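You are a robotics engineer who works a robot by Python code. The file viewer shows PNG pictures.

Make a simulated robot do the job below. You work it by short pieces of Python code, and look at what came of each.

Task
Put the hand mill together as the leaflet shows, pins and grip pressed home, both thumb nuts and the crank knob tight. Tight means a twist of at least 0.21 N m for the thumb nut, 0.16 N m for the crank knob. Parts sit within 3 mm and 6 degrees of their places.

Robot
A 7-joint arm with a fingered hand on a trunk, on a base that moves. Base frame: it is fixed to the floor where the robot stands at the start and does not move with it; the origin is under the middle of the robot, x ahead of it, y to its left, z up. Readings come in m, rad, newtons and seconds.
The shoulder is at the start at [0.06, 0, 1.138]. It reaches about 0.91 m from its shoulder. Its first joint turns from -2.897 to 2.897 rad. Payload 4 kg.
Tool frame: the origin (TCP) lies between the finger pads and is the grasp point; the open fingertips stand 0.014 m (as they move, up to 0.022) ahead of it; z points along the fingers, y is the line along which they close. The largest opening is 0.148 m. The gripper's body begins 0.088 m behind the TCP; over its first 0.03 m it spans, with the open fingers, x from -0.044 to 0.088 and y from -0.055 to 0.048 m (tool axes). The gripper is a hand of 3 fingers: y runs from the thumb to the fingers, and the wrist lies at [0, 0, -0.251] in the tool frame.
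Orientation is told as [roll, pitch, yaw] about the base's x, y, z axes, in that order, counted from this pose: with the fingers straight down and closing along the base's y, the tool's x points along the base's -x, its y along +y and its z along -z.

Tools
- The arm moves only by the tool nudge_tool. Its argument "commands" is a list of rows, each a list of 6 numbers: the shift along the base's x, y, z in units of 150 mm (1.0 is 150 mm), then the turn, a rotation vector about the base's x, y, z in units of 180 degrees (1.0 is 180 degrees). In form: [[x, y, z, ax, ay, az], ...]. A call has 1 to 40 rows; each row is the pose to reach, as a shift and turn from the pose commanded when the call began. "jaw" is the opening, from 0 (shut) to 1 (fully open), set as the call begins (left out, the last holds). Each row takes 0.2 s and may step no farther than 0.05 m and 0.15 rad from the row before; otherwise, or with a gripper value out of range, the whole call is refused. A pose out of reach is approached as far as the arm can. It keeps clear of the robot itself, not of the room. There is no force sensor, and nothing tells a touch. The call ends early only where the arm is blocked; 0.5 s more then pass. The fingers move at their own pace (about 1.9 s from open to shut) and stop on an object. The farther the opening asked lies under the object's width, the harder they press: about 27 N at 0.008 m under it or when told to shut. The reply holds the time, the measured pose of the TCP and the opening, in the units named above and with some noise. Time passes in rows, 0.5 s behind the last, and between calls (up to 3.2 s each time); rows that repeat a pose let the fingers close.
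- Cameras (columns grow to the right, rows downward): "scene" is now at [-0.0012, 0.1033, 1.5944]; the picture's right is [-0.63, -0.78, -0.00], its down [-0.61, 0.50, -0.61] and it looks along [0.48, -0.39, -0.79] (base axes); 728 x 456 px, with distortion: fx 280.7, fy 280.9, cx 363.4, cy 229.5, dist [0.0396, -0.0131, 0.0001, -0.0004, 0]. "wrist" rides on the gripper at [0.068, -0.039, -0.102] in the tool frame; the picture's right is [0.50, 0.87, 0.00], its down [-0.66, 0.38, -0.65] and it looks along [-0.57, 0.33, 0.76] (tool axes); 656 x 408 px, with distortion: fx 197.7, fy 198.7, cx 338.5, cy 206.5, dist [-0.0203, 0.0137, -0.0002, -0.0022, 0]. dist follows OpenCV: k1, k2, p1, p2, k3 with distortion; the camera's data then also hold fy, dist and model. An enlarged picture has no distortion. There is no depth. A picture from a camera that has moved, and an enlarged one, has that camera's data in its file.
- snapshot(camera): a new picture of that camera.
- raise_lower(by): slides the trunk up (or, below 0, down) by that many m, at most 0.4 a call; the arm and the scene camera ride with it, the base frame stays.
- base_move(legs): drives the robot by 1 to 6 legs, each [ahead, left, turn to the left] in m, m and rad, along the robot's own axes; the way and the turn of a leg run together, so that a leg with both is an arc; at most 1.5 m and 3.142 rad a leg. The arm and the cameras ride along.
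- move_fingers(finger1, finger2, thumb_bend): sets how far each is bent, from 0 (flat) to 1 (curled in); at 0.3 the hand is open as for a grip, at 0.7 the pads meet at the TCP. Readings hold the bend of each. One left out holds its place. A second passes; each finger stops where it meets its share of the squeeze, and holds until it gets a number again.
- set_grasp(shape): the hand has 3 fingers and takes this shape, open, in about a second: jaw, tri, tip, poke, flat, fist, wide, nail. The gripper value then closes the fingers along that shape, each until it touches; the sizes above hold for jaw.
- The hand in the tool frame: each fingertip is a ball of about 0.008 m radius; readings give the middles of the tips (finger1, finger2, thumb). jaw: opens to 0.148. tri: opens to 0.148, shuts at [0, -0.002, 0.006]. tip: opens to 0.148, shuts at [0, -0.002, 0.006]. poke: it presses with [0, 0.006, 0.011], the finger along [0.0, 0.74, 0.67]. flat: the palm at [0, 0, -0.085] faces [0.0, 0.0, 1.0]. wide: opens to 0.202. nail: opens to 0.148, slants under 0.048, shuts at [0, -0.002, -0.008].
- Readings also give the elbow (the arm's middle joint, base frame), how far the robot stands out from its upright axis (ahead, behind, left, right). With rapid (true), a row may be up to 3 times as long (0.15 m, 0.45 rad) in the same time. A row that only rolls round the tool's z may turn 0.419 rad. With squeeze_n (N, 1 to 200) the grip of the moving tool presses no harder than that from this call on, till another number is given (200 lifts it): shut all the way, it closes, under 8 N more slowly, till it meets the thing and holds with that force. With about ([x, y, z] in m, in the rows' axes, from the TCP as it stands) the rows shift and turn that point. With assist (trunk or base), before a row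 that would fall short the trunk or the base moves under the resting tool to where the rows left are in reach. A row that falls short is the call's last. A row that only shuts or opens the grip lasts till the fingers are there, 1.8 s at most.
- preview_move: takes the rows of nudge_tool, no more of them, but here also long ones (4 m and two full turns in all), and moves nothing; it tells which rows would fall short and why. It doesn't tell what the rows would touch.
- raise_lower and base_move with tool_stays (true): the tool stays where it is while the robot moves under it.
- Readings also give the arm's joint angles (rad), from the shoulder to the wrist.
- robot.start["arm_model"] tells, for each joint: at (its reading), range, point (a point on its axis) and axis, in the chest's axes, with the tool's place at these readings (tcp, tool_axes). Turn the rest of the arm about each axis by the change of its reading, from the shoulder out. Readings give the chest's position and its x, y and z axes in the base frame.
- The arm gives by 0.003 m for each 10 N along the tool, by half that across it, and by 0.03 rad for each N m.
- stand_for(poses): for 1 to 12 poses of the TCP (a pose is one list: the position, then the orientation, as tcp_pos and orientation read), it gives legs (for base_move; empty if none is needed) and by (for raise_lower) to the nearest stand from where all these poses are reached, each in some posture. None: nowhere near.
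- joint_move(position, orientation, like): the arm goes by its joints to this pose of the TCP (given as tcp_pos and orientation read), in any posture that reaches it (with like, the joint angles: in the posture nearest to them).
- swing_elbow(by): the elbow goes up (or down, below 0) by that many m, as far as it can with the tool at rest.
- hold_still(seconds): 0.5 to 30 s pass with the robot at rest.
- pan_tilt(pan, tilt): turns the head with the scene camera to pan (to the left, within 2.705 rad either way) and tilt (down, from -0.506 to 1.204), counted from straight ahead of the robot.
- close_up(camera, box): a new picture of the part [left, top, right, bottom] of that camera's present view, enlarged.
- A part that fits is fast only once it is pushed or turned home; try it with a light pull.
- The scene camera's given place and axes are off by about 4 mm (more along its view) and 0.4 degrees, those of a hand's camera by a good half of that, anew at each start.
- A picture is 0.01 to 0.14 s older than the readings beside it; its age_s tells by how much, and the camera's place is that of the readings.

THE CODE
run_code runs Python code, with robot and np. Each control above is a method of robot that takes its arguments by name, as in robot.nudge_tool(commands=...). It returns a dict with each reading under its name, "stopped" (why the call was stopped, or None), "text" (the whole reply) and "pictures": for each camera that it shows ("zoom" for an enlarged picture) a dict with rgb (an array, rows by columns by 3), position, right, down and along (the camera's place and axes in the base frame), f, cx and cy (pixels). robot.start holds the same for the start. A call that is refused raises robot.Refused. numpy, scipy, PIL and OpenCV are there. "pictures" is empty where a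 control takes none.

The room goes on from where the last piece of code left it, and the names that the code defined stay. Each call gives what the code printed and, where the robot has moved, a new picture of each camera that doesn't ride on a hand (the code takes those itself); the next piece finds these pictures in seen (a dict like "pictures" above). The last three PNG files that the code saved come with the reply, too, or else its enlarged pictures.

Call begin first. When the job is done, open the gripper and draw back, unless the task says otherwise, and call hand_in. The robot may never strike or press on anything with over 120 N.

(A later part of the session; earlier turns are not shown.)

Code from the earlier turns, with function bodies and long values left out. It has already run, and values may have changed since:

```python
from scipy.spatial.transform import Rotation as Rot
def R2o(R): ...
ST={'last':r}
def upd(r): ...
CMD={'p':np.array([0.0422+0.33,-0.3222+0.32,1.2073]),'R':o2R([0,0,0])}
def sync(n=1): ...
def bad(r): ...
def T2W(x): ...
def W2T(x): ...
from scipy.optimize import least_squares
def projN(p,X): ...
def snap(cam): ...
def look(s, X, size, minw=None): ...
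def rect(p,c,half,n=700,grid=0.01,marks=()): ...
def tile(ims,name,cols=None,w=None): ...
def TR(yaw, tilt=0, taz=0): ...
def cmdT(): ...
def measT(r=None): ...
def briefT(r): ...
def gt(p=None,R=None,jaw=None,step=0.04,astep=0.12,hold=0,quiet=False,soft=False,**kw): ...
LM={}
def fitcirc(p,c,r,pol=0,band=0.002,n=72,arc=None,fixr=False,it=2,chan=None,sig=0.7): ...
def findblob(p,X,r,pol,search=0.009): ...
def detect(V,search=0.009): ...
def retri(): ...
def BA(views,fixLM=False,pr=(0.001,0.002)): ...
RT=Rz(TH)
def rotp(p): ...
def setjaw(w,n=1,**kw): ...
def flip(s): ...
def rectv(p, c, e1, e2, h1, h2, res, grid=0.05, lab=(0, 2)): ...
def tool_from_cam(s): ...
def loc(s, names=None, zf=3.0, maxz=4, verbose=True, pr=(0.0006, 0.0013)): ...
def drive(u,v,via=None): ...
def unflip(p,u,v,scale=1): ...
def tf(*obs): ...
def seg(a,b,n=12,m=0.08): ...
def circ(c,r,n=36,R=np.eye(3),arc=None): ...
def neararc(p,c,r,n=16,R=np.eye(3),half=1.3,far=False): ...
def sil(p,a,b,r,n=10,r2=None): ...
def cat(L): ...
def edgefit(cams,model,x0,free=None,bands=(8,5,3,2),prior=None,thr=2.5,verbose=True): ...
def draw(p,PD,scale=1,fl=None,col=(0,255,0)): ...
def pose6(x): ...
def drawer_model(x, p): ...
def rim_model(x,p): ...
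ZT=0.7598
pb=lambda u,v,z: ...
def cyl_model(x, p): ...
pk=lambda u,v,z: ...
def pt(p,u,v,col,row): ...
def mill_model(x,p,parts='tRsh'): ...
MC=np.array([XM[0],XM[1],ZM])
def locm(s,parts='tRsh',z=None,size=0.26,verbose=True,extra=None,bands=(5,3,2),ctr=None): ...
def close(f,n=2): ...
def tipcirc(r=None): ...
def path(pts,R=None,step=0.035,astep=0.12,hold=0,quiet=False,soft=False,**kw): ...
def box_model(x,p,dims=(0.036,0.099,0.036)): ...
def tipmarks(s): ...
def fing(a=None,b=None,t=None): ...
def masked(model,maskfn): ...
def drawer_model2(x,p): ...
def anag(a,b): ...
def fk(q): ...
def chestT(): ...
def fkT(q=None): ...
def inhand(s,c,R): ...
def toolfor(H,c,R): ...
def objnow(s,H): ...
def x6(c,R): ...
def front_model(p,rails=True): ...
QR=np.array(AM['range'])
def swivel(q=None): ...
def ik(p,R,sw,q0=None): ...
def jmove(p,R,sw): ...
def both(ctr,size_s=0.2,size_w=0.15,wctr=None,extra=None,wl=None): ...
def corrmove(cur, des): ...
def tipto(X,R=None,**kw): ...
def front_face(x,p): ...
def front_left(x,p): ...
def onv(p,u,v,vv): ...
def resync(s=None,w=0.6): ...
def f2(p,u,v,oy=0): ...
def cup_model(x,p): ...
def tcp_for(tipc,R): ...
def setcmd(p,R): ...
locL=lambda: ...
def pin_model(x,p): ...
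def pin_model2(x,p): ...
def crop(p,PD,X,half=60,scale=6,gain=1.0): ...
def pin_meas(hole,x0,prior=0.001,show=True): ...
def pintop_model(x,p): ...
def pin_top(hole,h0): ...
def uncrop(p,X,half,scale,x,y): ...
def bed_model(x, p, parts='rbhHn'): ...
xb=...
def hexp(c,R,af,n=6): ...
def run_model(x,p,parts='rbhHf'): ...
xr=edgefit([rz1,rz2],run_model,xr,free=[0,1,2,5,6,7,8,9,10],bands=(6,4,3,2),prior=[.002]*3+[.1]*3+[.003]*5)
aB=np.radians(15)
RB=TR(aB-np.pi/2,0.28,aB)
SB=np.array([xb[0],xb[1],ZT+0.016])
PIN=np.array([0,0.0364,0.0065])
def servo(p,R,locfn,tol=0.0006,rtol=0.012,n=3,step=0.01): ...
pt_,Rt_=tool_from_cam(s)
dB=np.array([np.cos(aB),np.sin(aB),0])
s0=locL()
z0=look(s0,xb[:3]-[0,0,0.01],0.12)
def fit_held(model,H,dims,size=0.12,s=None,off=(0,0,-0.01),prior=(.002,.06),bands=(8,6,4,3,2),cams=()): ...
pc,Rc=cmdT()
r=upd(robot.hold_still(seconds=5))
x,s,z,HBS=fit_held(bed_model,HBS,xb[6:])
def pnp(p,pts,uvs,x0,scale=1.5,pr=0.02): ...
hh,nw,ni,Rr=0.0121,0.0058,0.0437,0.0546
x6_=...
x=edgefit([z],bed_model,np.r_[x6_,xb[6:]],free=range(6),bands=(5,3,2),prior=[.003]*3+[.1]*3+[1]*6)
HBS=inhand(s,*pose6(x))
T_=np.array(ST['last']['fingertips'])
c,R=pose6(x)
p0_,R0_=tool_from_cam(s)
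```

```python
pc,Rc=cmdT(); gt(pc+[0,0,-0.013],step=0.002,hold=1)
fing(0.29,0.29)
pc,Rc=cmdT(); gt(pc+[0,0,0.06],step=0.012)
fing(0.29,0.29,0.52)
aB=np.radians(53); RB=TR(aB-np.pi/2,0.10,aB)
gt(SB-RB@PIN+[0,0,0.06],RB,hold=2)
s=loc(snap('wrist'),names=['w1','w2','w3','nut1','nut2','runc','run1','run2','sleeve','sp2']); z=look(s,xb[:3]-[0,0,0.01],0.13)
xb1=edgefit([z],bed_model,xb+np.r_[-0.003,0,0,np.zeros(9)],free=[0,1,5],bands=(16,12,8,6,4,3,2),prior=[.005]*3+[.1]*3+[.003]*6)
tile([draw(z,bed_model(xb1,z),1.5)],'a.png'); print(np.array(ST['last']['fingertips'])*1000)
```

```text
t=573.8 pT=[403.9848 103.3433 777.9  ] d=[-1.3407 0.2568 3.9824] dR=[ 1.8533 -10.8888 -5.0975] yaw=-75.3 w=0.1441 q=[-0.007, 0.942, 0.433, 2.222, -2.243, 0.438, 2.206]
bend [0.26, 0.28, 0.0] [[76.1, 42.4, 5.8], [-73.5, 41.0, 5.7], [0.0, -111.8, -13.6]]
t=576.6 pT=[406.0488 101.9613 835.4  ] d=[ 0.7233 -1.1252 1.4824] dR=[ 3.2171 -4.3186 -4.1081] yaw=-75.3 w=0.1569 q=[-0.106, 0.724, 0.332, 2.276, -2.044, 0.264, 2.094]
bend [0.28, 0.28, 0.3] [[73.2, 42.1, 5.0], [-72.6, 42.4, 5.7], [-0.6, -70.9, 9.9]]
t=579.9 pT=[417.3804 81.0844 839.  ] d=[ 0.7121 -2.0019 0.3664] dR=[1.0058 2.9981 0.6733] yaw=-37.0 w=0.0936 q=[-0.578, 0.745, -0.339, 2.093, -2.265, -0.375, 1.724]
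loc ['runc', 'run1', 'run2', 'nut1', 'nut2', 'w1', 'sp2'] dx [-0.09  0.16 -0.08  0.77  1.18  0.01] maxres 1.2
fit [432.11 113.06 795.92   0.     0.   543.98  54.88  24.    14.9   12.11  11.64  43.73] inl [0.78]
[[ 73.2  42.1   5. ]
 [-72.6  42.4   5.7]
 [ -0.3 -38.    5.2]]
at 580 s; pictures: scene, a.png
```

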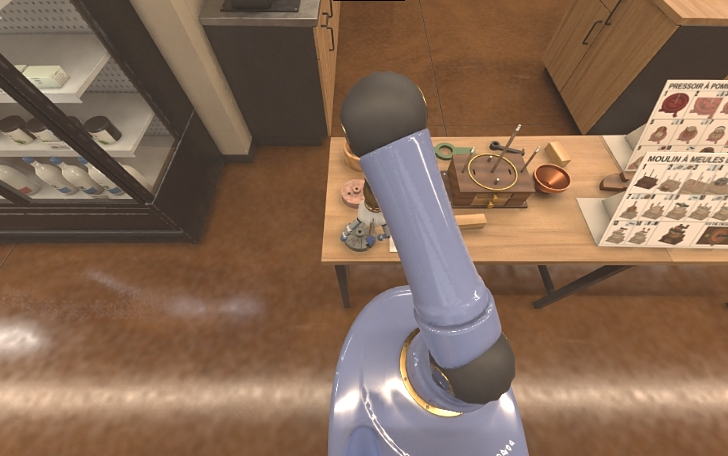

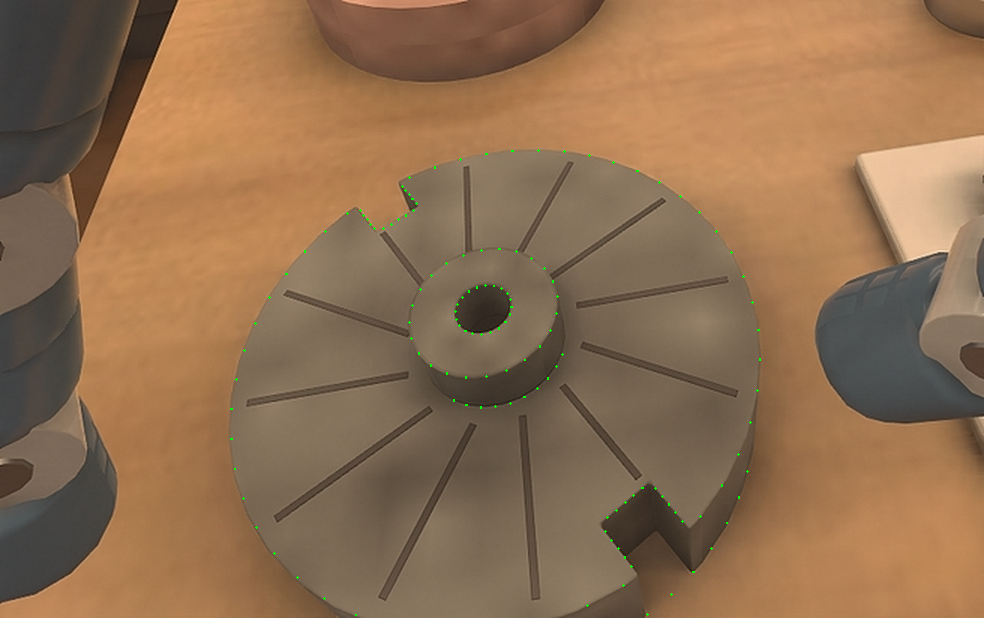

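```python
import inspect
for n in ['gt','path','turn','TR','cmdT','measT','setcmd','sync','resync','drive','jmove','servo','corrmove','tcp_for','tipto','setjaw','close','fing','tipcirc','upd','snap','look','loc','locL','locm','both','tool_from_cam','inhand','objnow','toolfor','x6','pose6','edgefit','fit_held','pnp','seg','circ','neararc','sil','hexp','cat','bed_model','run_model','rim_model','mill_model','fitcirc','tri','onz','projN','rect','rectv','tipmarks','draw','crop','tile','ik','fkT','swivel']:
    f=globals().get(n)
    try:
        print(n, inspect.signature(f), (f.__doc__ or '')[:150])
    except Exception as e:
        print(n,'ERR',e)
print(cmdT(), measT())
print({k:v for k,v in ST['last'].items() if k not in('pictures','text')})
```

```text
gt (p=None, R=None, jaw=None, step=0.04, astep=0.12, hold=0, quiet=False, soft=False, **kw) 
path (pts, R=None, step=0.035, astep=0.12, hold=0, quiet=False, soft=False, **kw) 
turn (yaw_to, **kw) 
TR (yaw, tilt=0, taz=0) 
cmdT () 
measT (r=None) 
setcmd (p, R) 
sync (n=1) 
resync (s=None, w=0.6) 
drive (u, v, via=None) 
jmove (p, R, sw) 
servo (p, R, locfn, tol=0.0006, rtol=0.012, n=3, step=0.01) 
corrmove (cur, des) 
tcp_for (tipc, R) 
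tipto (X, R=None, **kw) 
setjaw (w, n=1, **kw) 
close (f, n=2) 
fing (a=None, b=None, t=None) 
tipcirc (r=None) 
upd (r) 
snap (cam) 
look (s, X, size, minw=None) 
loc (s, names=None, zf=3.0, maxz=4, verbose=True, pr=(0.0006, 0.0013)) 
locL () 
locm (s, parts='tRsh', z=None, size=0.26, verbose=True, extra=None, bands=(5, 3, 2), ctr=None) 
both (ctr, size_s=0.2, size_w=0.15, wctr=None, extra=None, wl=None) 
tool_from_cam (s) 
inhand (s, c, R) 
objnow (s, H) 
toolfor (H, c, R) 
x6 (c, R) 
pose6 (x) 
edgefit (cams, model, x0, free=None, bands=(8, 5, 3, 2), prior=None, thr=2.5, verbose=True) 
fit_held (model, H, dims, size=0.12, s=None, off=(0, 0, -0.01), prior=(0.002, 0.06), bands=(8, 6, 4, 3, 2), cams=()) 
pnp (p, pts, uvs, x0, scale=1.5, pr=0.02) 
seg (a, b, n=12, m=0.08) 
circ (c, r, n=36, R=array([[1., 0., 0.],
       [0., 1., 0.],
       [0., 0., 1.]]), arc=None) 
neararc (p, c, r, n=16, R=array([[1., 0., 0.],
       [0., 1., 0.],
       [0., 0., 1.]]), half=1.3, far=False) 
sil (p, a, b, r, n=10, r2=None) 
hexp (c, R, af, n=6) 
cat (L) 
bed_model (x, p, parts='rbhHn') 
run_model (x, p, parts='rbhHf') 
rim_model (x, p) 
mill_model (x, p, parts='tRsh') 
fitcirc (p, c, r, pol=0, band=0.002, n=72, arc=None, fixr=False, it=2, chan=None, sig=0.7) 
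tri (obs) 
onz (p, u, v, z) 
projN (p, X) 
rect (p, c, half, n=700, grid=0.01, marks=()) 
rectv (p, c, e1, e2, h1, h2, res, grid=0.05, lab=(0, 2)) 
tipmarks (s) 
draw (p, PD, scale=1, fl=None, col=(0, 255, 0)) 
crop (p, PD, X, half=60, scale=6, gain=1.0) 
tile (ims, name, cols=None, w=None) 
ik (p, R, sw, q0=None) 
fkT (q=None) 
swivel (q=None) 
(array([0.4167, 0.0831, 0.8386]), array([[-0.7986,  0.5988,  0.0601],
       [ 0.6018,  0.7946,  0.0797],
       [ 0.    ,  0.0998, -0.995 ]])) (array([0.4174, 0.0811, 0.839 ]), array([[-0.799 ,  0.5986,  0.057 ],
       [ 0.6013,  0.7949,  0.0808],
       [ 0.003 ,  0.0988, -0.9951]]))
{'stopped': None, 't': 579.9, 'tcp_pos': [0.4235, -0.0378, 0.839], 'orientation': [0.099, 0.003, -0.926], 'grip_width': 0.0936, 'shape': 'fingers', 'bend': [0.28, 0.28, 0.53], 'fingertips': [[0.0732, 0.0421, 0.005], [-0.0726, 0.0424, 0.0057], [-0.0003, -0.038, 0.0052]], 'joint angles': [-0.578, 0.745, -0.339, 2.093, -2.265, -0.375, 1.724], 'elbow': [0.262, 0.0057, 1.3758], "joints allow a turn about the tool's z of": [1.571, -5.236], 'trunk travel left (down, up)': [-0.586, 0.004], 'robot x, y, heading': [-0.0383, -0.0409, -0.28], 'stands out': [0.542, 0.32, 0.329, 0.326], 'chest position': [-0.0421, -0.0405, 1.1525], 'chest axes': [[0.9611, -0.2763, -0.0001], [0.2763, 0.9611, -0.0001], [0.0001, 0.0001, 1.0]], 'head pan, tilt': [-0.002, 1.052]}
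at 580 s; pictures: none, as the robot has not moved
```

```python
import dis
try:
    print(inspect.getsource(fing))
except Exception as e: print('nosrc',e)
sw=snap('wrist'); ss=snap('scene')
print(sw.keys())
from PIL import Image
Image.fromarray(sw['rgb']).resize((1312,816),Image.LANCZOS).save('w.png')
Image.fromarray(ss['rgb']).resize((1456,912),Image.LANCZOS).save('s.png')
print(xb1, xb, xr)
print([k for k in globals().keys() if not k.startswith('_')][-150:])
```

```text
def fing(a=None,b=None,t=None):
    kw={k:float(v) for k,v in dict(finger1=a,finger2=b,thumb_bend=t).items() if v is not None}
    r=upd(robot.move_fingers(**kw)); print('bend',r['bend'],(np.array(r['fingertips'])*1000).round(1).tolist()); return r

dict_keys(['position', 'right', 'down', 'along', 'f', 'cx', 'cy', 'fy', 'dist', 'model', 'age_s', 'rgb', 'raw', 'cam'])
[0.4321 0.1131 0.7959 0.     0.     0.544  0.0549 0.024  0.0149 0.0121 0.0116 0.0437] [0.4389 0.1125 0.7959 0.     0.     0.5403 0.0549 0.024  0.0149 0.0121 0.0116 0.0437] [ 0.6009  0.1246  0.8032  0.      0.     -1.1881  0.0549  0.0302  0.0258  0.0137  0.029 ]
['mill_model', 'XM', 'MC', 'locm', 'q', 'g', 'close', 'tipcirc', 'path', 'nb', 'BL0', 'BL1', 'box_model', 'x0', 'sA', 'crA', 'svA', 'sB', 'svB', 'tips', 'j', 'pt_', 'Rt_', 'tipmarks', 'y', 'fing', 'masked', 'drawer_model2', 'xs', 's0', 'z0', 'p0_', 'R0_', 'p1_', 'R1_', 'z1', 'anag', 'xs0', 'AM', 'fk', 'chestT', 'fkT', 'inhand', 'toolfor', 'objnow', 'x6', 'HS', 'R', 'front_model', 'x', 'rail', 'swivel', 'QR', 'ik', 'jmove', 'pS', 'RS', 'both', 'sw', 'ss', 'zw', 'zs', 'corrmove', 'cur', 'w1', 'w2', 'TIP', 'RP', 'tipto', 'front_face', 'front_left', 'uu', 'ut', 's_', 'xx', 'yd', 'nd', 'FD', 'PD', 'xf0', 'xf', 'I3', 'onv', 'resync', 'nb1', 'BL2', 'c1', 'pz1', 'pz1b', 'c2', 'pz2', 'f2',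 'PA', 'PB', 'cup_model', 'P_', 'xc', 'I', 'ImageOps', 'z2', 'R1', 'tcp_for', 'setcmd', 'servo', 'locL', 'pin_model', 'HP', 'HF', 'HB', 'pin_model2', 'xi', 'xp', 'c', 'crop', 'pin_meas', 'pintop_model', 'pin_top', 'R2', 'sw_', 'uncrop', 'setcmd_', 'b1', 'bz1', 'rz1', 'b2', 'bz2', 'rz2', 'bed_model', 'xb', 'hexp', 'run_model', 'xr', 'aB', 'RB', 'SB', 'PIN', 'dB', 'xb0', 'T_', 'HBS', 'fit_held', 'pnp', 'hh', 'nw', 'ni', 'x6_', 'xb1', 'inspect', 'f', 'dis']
at 580 s; pictures: w.png, s.png
```

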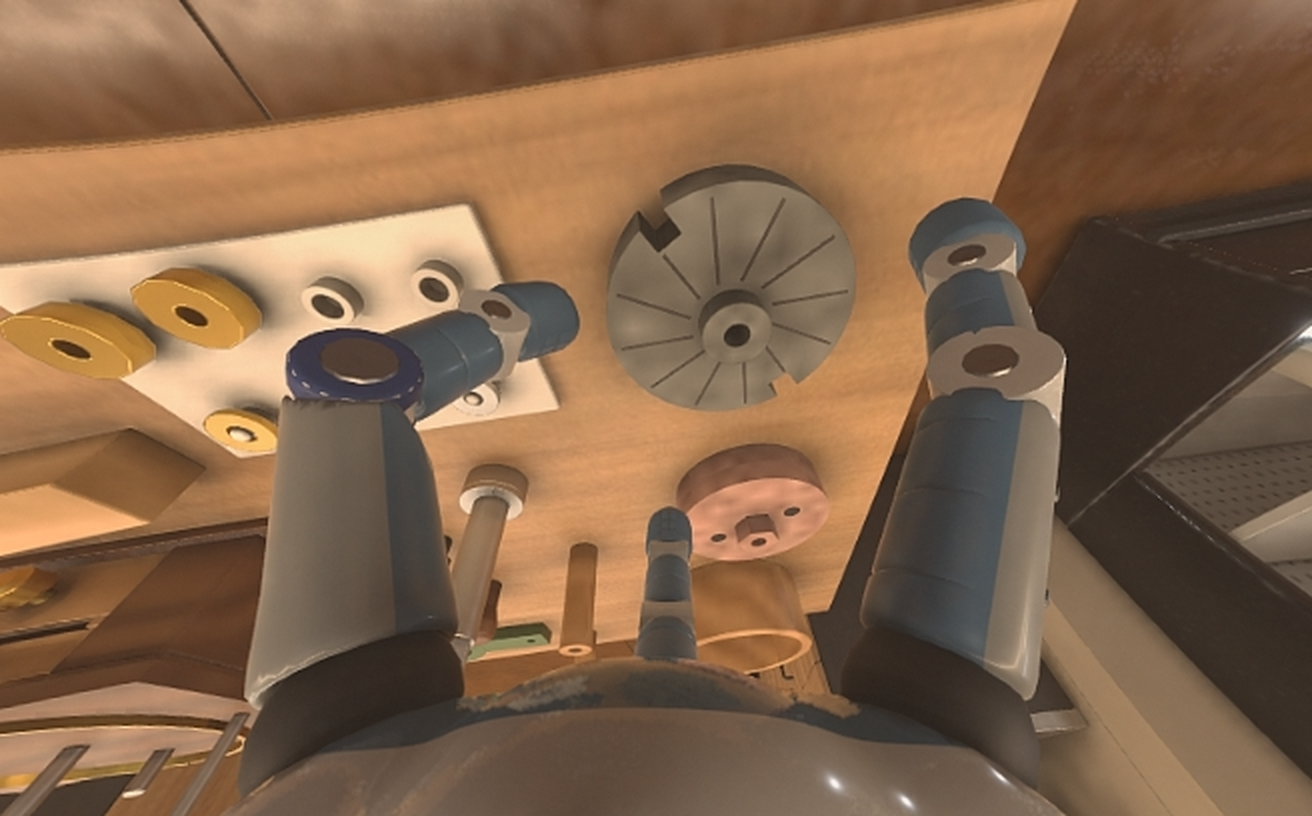

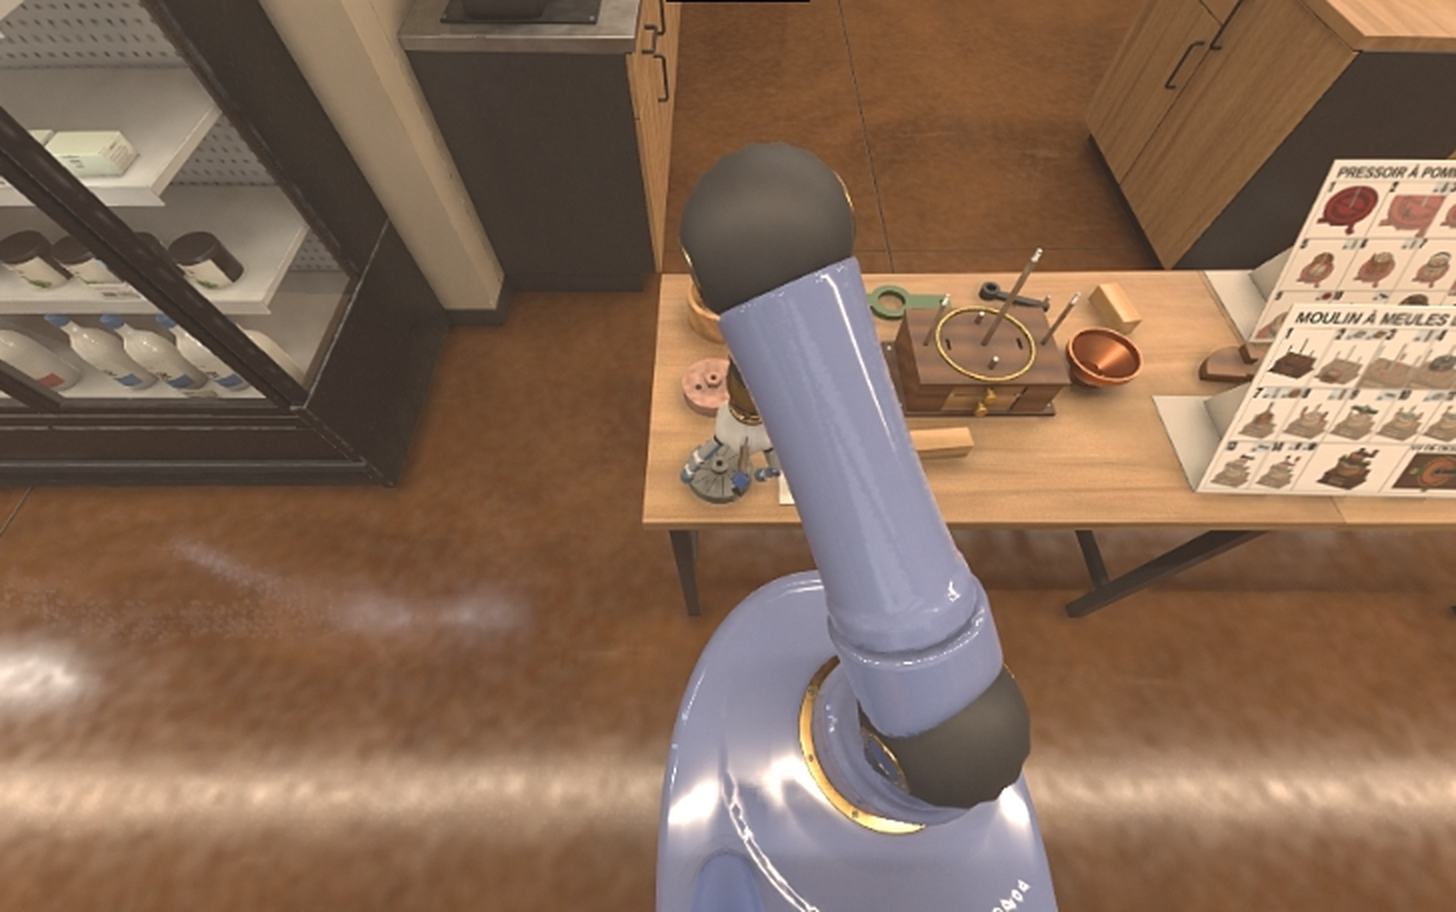

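```python
for k in ['bedhole','hF','hB']: LM.pop(k,None)
print(PIN, dB, SB, RB, HBS)
```

```text
[0.     0.0364 0.0065] [0.9659 0.2588 0.    ] [0.4389 0.1125 0.7758] [[-0.7986  0.5988  0.0601]
 [ 0.6018  0.7946  0.0797]
 [-0.      0.0998 -0.995 ]] (array([ 0.003 ,  0.0295, -0.0086]), array([[ 0.2721,  0.962 , -0.02  ],
       [ 0.9552, -0.2676,  0.1269],
       [ 0.1167, -0.0536, -0.9917]]))
at 580 s; pictures: none, as the robot has not moved
```

```python
p,R=cmdT()
gt(p+[0,0.0,0.14],R)
print(swivel())
r=upd(robot.base_move(legs=[[0.08,-0.11,0.0]],tool_stays=True)); sync(); print(r['stopped'],W2T(r['chest position']),briefT(r))
print(swivel(), fkT()[2])
```

```text
t=581.1 pT=[420.0764 79.6766 977.5  ] d=[ 3.408 -3.4097 -1.1336] dR=[ 2.2135 4.5935 -1.3257] yaw=-37.1 w=0.0942 q=[-0.855, 0.45, -0.675, 2.08, -2.592, -0.696, 2.035]
16.09310297104046
None [ 0.0525 -0.1581  1.1505] t=584.4 pT=[421.7834 83.4997 977.5  ] d=[0. 0. 0.] dR=[0. 0. 0.] yaw=-37.0 w=0.0942 q=[-1.253, 0.4, -0.705, 2.161, -2.642, -0.632, 2.417]
14.922858312007119 [[ 0.1126 -0.1579  0.9888]
 [ 0.1126 -0.1579  1.1507]
 [ 0.1248 -0.1206  1.2437]
 [ 0.1836 -0.0163  1.4499]
 [ 0.2689  0.0233  1.3932]
 [ 0.4064  0.0632  1.2263]
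 [ 0.4105  0.0687  1.1567]]
at 584 s; pictures: scene
```

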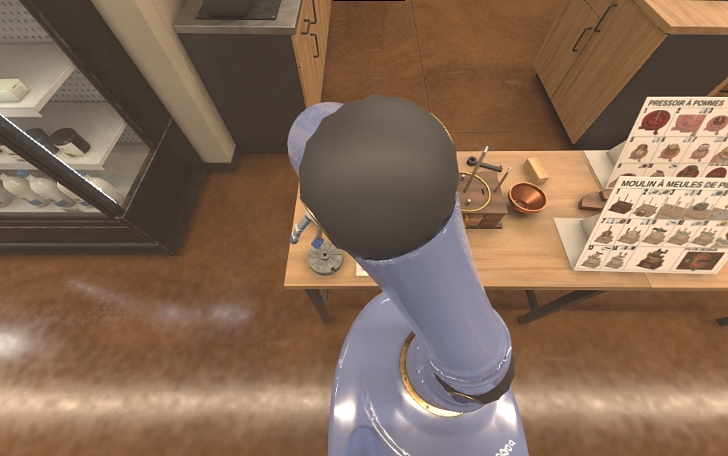

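```python
print(QR)
PINL=np.array([0,0.0345,0.006])
aM=np.radians(53)-0.544
RB=TR(aB-np.pi/2,0.03,aB)
dB=np.array([np.cos(aB),np.sin(aB),0]); dM=np.array([np.cos(aM),np.sin(aM),0])
pB=np.array([xb1[0],xb1[1],ZT+0.0145])+0.0125*dB-RB@PINL
RM0=TR(aM-np.pi/2,0.03,aM); RM1=TR(aM-np.pi/2,0.47,aM)
pM0=MC+[0,0,0.23]+0.0125*dM-RM0@PINL; pM1=MC+[0,0,0.0145]+0.0125*dM-RM1@PINL
q0=np.array(ST['last']['joint angles'])
for flipw in (0,1):
    q=q0.copy()
    if flipw: q[4]+=np.pi; q[5]*=-1; q[6]-=np.pi
    for nm,(p,R) in dict(up=(pB+[0,0,0.2],RB),pick=(pB,RB),up2=(pB+[0,0,0.3],RB),over=(pM0,RM0),down=(pM1,RM1)).items():
        q,c=ik(p,R,-30,q); print(flipw,nm,q.round(2),round(c,5))
```

```text
[[-2.8623  2.8623]
 [-1.4661  2.0595]
 [-2.5656  2.5656]
 [ 0.0349  2.5656]
 [-2.8623  2.8623]
 [-2.0071  2.0071]
 [-3.002   3.002 ]]
0 up [-0.85  0.36 -0.24  2.11 -2.86 -0.65  2.62] 0.21506
0 pick [-0.61  0.88  0.04  2.08 -2.86 -0.13  2.57] 0.14255
0 up2 [-1.21  0.22 -0.65  1.99 -2.86 -0.95  2.63] 0.25973
0 over [ 0.21  0.56 -0.29  1.41 -2.86 -1.18  2.2 ] 0.26953
0 down [ 0.91  0.9   0.48  1.85 -2.86 -0.19  1.85] 0.01444
1 up [ 0.16  0.6   1.05  2.08 -0.71  0.84  0.38] 0.0
1 pick [-0.17  1.01  0.6   2.04 -1.29  0.51  0.83] 0.0
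1 up2 [ 0.37  0.49  1.32  1.96 -0.54  1.09  0.25] 0.0
1 over [ 0.88  0.69  0.83  1.37 -0.5   1.28 -0.41] 0.0
1 down [ 1.02  0.96  0.65  1.84 -0.51  0.23 -0.57] 0.0
at 584 s; pictures: none, as the robot has not moved
```

```python
def jmove2(p,R,sw,q0):
    q,c=ik(np.array(p),R,sw,q0); print('ik',q.round(2),c)
    r=upd(robot.joint_move(position=[float(x) for x in T2W(p)],orientation=[float(x) for x in R2o(RT@R)],like=[float(x) for x in q]))
    if bad(r): sync(); print(r['text'])
    else: CMD['p'],CMD['R']=T2W(p),RT@R
    print(briefT(r),'swivel',swivel()); return r
gt(pB+[0,0,0.25],RB)
jmove2(pB+[0,0,0.25],RB,-30,np.array([0.25,0.55,1.2,2.0,-0.6,0.95,0.3]))
```

```text
t=585.3 pT=[ 416.4888  96.439 1030.3  ] d=[-2.2797 1.079  1.0375] dR=[ 2.5938 -3.205  0.6738] yaw=-37.0 w=0.0942 q=[-1.513, 0.41, -0.984, 2.037, -2.684, -0.887, 2.499]
ik [ 0.27  0.54  1.19  2.03 -0.62  0.96  0.31] 3.183402074300922e-20
t=589.3 pT=[ 417.3   96.1527 1029.1  ] d=[-1.4685 0.7927 -0.1625] dR=[-3.3831 3.815 -4.3257] yaw=-37.2 w=0.0943 q=[0.246, 0.518, 1.155, 2.026, -0.59, 0.949, 0.295] swivel -28.481554002042778
at 589 s; pictures: scene
```

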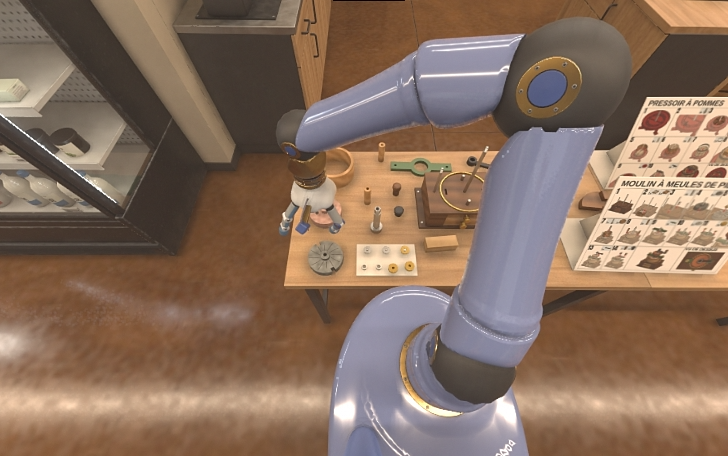

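```python
fing(0.33,0.33,0.48)
gt(pB+[0,0,0.05],RB,hold=1)
s=servo(pB+[0,0,0.05],RB,locL)
z=look(s,xb1[:3]-[0,0,0.012],0.16)
xb2=edgefit([z],bed_model,xb1,free=[0,1,5],bands=(6,4,3,2))
tile([draw(z,bed_model(xb2,z)),rect(s,[xb2[0],xb2[1],0.7838],0.1,marks=tipmarks(s))],'a.png')
```

```text
bend [0.33, 0.33, 0.42] [[67.1, 37.9, 6.4], [-66.9, 39.4, 5.7], [0.0, -46.8, 6.7]]
t=591.9 pT=[419.5949 95.774 827.5  ] d=[ 0.8264 0.414 -1.7625] dR=[ 0.198 -1.4003 1.6723] yaw=-36.9 w=0.0927 q=[-0.15, 0.869, 0.63, 2.08, -1.08, 0.522, 0.67]
 servo err [ 0.48  0.66 -2.3 ] [ 1.8 -2.1  1.8]
 servo err [-0.34  0.1   0.37] [ 2.  -2.8  2.2]
fit [431.94 112.96 795.92   0.     0.   543.75  54.88  24.    14.9   12.11  11.64  43.73] inl [0.93]
at 592 s; pictures: scene, a.png
```

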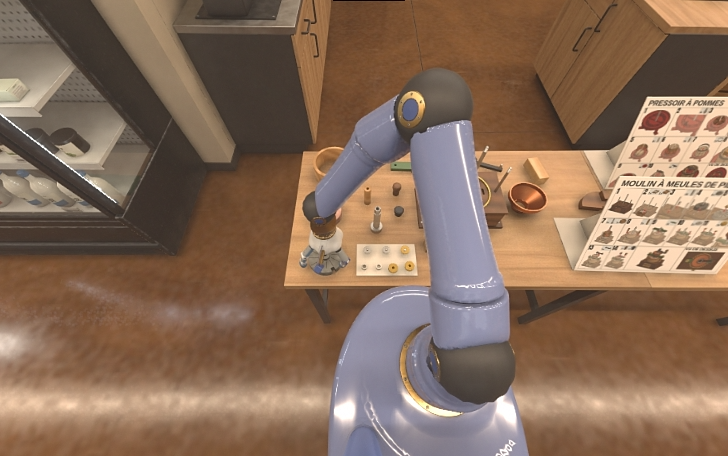

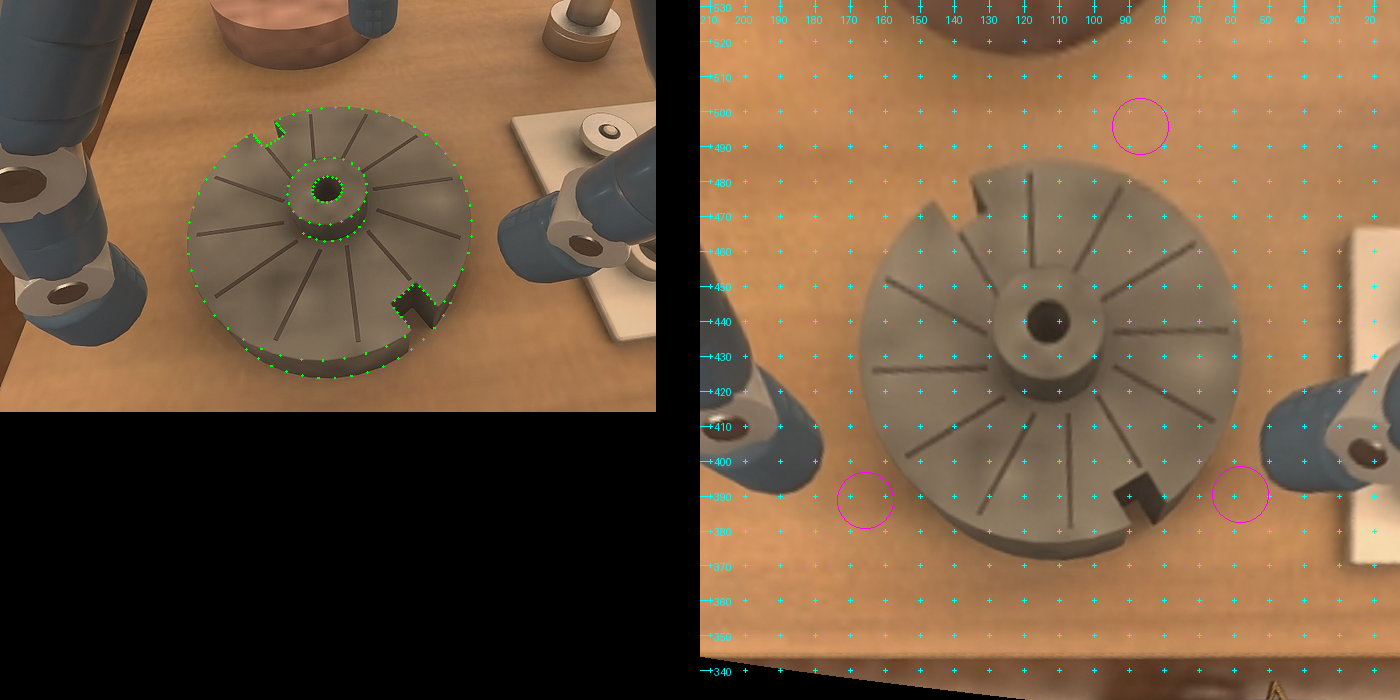

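```python
gt(pB+[0,0,0.012],RB,step=0.02,hold=1)
s=servo(pB+[0,0,0.012],RB,locL,n=2)
gt(pB,RB,step=0.006,hold=1)
s=locL(); pt,Rt=tool_from_cam(s); print((pt-pB)*1000, [((pt+Rt@np.array(t))[2]-ZT)*1000 for t in ST['last']['fingertips']])
print(ST['last']['bend'],ST['last']['fingertips'])
fing(0.50,0.50,0.66)
upd(robot.hold_still(seconds=1.0)); print(ST['last']['bend'],ST['last']['fingertips'],briefT(ST['last']))
s=locL()
z=look(s,xb1[:3]-[0,0,0.012],0.16)
xb3=edgefit([z],bed_model,xb2,free=range(6),bands=(10,6,4,3,2),prior=[.003]*3+[.05]*3+[1]*6)
HBS=inhand(s,*pose6(xb3)); print(HBS)
tile([draw(z,bed_model(xb3,z)),draw(s,np.zeros((0,3)))],'a.png')
```

```text
t=593.5 pT=[417.9505 94.2588 793.8  ] d=[-0.818 -1.1012 2.5375] dR=[1.4001 0.1994 3.6713] yaw=-36.8 w=0.0927 q=[-0.211, 0.951, 0.55, 2.053, -1.19, 0.461, 0.766]
 servo err [-0.56  0.86  0.71] [ 1.7 -2.8  2. ]
 servo err [-0.85  0.47  0.52] [ 3.2 -2.   2.6]
t=595.1 pT=[420.0643 94.8687 781.3  ] d=[ 1.2958 -0.4913 2.0375] dR=[1.4001 0.1994 3.6713] yaw=-36.8 w=0.0927 q=[-0.23, 0.977, 0.517, 2.039, -1.218, 0.438, 0.787]
[ 1.0205 -0.404   0.0589] [np.float64(14.26033646333902), np.float64(15.030046576618329), np.float64(11.350078291041509)]
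[0.33, 0.33, 0.43] [[0.066, 0.0381, 0.0065], [-0.0669, 0.0394, 0.0057], [0.0, -0.0468, 0.0067]]
bend [0.36, 0.37, 0.6] [[59.7, 35.8, 7.9], [-58.3, 36.4, 8.2], [-0.1, -31.9, 9.6]]
[0.36, 0.37, 0.6] [[0.0597, 0.0358, 0.0079], [-0.0596, 0.0357, 0.007], [0.0001, -0.0299, 0.0081]] t=597.2 pT=[418.9983 92.7918 779.7  ] d=[ 0.2298 -2.5683 0.4375] dR=[-0.6011 -0.7991 1.6718] yaw=-36.9 w=0.0747 q=[-0.23, 0.977, 0.517, 2.04, -1.22, 0.438, 0.789]
fit [431.78 112.21 793.92  81.26 -96.98 612.23  54.88  24.    14.9   12.11  11.64  43.73] inl [0.26]
(array([ 0.0006,  0.0231, -0.0137]), array([[-0.3091,  0.9506,  0.0274],
       [ 0.9461,  0.3103, -0.0925],
       [-0.0965, -0.0026, -0.9953]]))
at 597 s; pictures: scene, a.png
```

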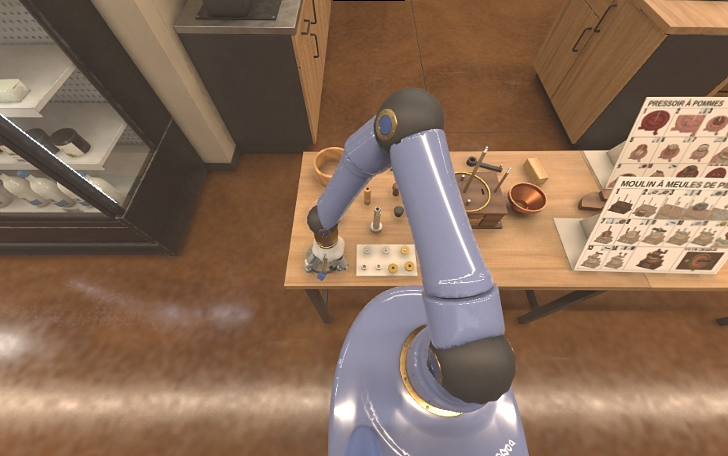

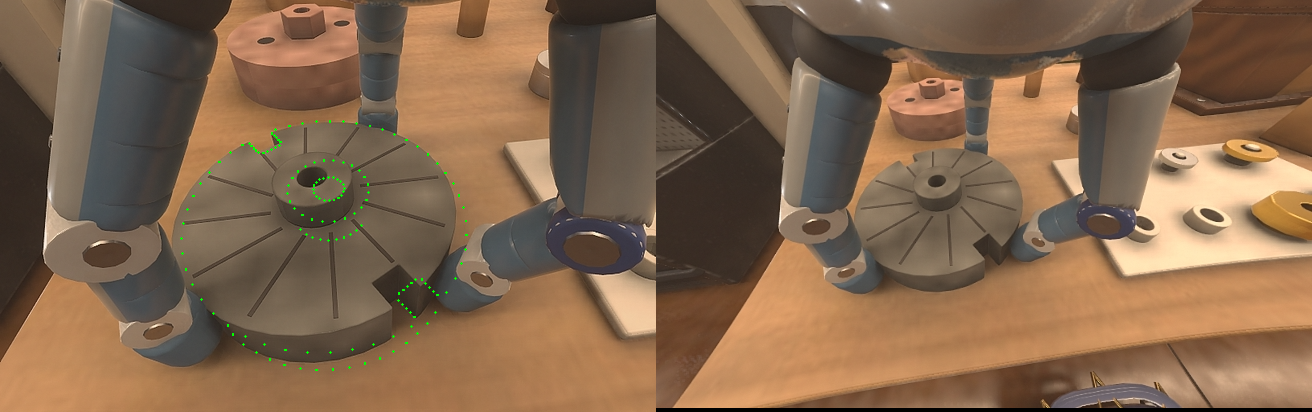

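```python
upd(robot.hold_still(seconds=2.0)); print(ST['last']['bend'],ST['last']['fingertips'],briefT(ST['last']))
s=locL()
z=look(s,xb1[:3]-[0,0,0.012],0.16)
x0=xb2.copy(); x0[:2]+=0.008*dB[:2]
xb3=edgefit([z],bed_model,x0,free=[0,1,5],bands=(12,8,6,4),prior=[.003]*3+[.05]*3+[1]*6)
xb3=edgefit([z],bed_model,xb3,free=range(6),bands=(4,3,2),prior=[.003]*3+[.05]*3+[1]*6)
HBS=inhand(s,*pose6(xb3)); print(HBS)
tile([draw(z,bed_model(xb3,z),2)],'a.png')
```

```text
[0.36, 0.37, 0.6] [[0.0597, 0.0358, 0.0079], [-0.0596, 0.0357, 0.007], [0.0001, -0.0299, 0.0081]] t=599.2 pT=[418.9983 92.7918 779.7  ] d=[ 0.2298 -2.5683 0.4375] dR=[-0.6011 -0.7991 1.6718] yaw=-36.9 w=0.0747 q=[-0.23, 0.977, 0.517, 2.04, -1.22, 0.438, 0.789]
fit [436.51 117.92 795.92   0.     0.   536.62  54.88  24.    14.9   12.11  11.64  43.73] inl [0.85]
fit [436.25 117.91 796.34  -1.12   2.59 535.06  54.88  24.    14.9   12.11  11.64  43.73] inl [0.91]
(array([ 0.0004,  0.0305, -0.0159]), array([[-0.383 ,  0.9237, -0.0027],
       [ 0.9232,  0.3829,  0.0331],
       [ 0.0316,  0.0102, -0.9994]]))
at 599 s; pictures: scene, a.png
```

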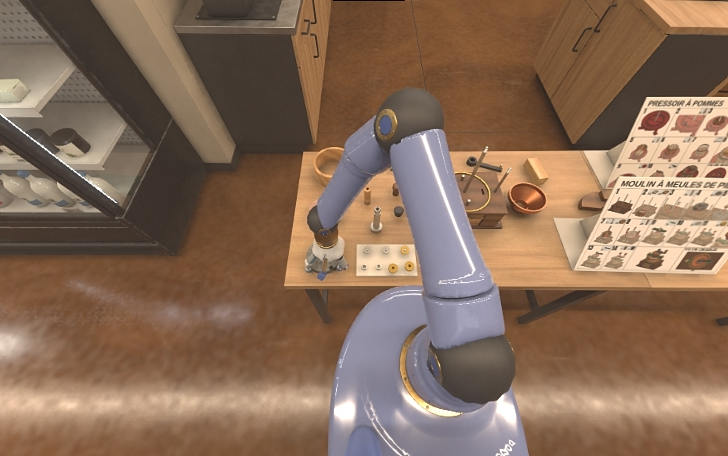

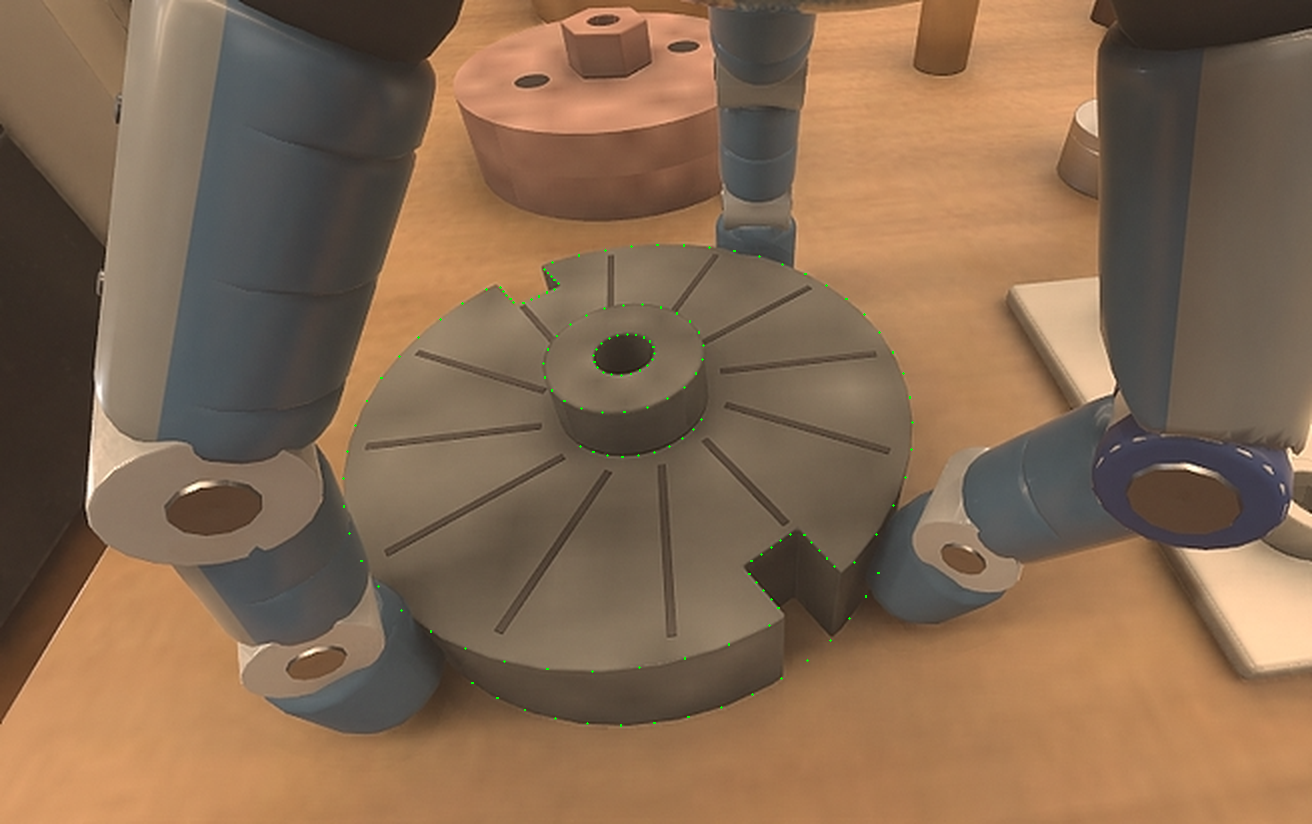

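```python
p,R=cmdT()
gt(p+[0,0,0.012],R,step=0.004,hold=2)
print(ST['last']['bend'],ST['last']['fingertips'])
x,s,z,H=fit_held(bed_model,HBS,xb[6:],size=0.16,s=locL())
print(H)
tile([draw(z,bed_model(x,z),2)],'a.png')
```

```text
t=600.4 pT=[419.1905 92.8472 791.3  ] d=[ 0.422 -2.5128 0.0375] dR=[-2.1994 0.4032 1.6708] yaw=-36.9 w=0.0512 q=[-0.211, 0.951, 0.539, 2.054, -1.189, 0.457, 0.761]
[0.39, 0.4, 0.68] [[0.0561, 0.0312, 0.0083], [-0.0553, 0.0289, 0.009], [0.0003, -0.0039, -0.0002]]
fit [435.3  116.58 807.89  -4.45   2.04 563.14  54.88  24.    14.9   12.11  11.64  43.73] inl [0.22]
(array([ 0.001 ,  0.0292, -0.0171]), array([[-0.3551,  0.9348, -0.0004],
       [ 0.9343,  0.3549,  0.0343],
       [ 0.0322,  0.0118, -0.9994]]))
at 600 s; pictures: scene, a.png
```

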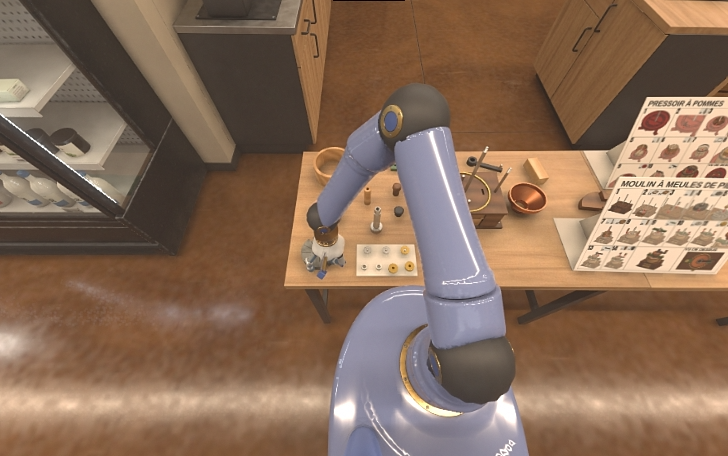

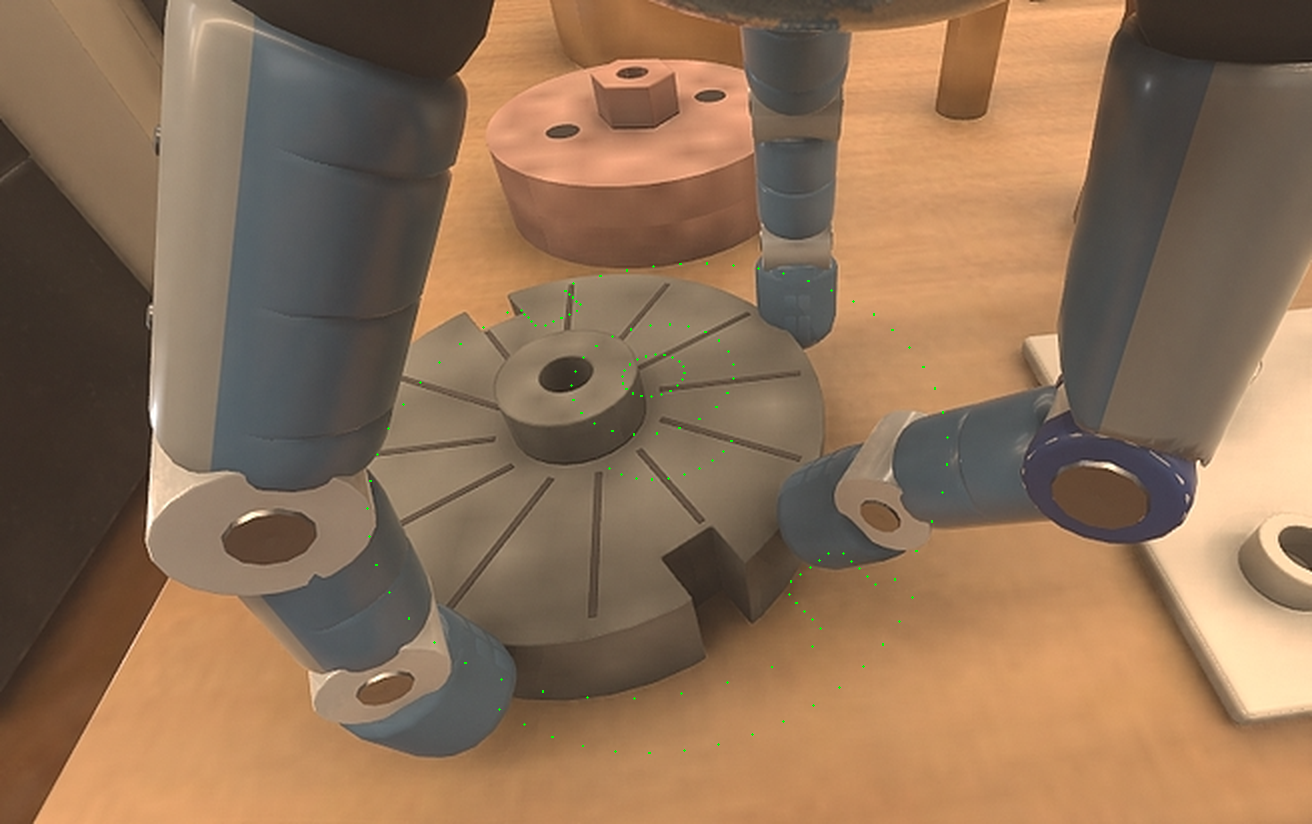

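```python
s=locL(); z=look(s,xb3[:3]+0.02*dB-[0,0,0.012],0.16)
x0=xb3.copy(); x0[:2]+=0.02*dB[:2]; x0[2]=0.796; x0[3:5]=0
xb4=edgefit([z],lambda x,p:bed_model(x,p,'hH'),x0,free=[0,1],bands=(14,10,6,4),prior=[.005]*3+[.05]*3+[1]*6)
xb4=edgefit([z],bed_model,xb4,free=range(6),bands=(8,6,4,3,2),prior=[.003]*3+[.05]*3+[1]*6)
print(inhand(s,*pose6(xb4)))
tile([draw(z,bed_model(xb4,z),2)],'a.png')
```

```text
fit [451.64 136.79 796.     0.     0.   535.06  54.88  24.    14.9   12.11  11.64  43.73] inl [0.96]
fit [451.24 136.7  796.37   1.17   4.22 543.78  54.88  24.    14.9   12.11  11.64  43.73] inl [0.8]
(array([ 0.0004,  0.0545, -0.0048]), array([[-0.3731,  0.9278, -0.0055],
       [ 0.9273,  0.3731,  0.0311],
       [ 0.0309,  0.0065, -0.9995]]))
at 600 s; pictures: a.png
```

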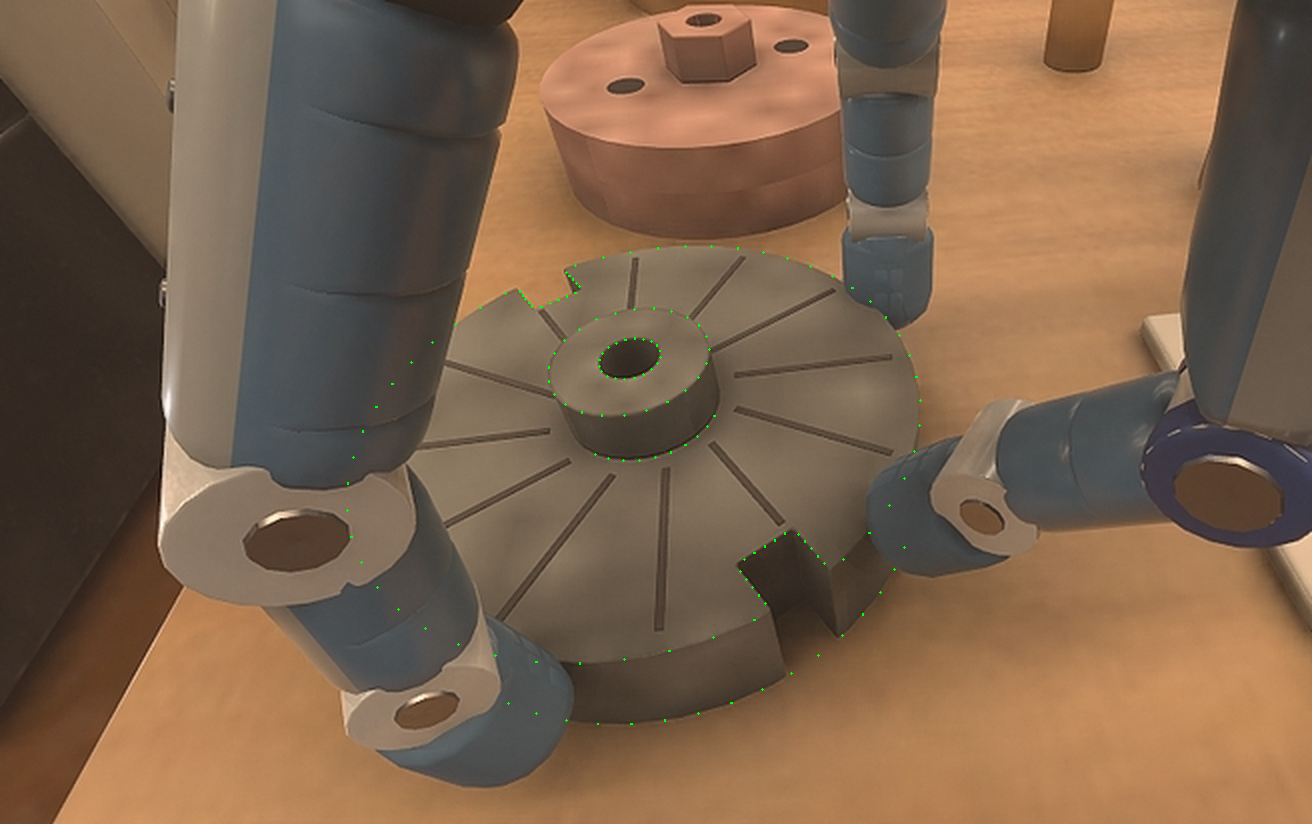

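```python
fing(0.3,0.3,0.55)
p,R=cmdT(); gt(p+[0,0,0.06],R,step=0.02,hold=1)
for t in (0.62,0.66,0.70,0.75,0.8):
    fing(t=t)
s=locL(); z=look(s,xb4[:3]-[0,0,0.012],0.16)
x0=xb4.copy(); x0[2]=0.7959; x0[3:5]=0
xb5=edgefit([z],bed_model,x0,free=[0,1,5],bands=(8,6,4,3,2),prior=[.003]*3+[.05]*3+[1]*6)
tile([draw(z,bed_model(xb5,z),2)],'a.png')
```

```text
bend [0.3, 0.3, 0.55] [[70.8, 40.6, 6.2], [-71.0, 40.1, 5.8], [0.4, -34.7, 5.7]]
t=603.1 pT=[421.0547 94.3218 851.  ] d=[ 2.2862 -1.0382 -0.2625] dR=[1.4  0.2001 4.6713] yaw=-36.7 w=0.0885 q=[-0.108, 0.826, 0.681, 2.093, -1.023, 0.559, 0.618]
bend [0.3, 0.3, 0.62] [[70.8, 40.6, 6.2], [-70.7, 41.6, 6.7], [0.5, -21.6, 4.2]]
bend [0.3, 0.3, 0.67] [[70.8, 40.6, 6.2], [-70.7, 41.6, 6.7], [0.9, -14.7, 6.5]]
bend [0.3, 0.3, 0.7] [[70.8, 40.6, 6.2], [-70.7, 41.6, 6.7], [0.1, -7.5, 6.0]]
bend [0.3, 0.3, 0.75] [[70.8, 40.6, 6.2], [-70.7, 41.6, 6.7], [-1.1, 1.4, 0.8]]
bend [0.3, 0.3, 0.8] [[70.8, 40.6, 6.2], [-70.7, 41.6, 6.7], [0.3, 9.0, -5.3]]
fit [451.55 136.71 795.9    0.     0.   545.    54.88  24.    14.9   12.11  11.64  43.73] inl [0.89]
at 608 s; pictures: scene, a.png
```

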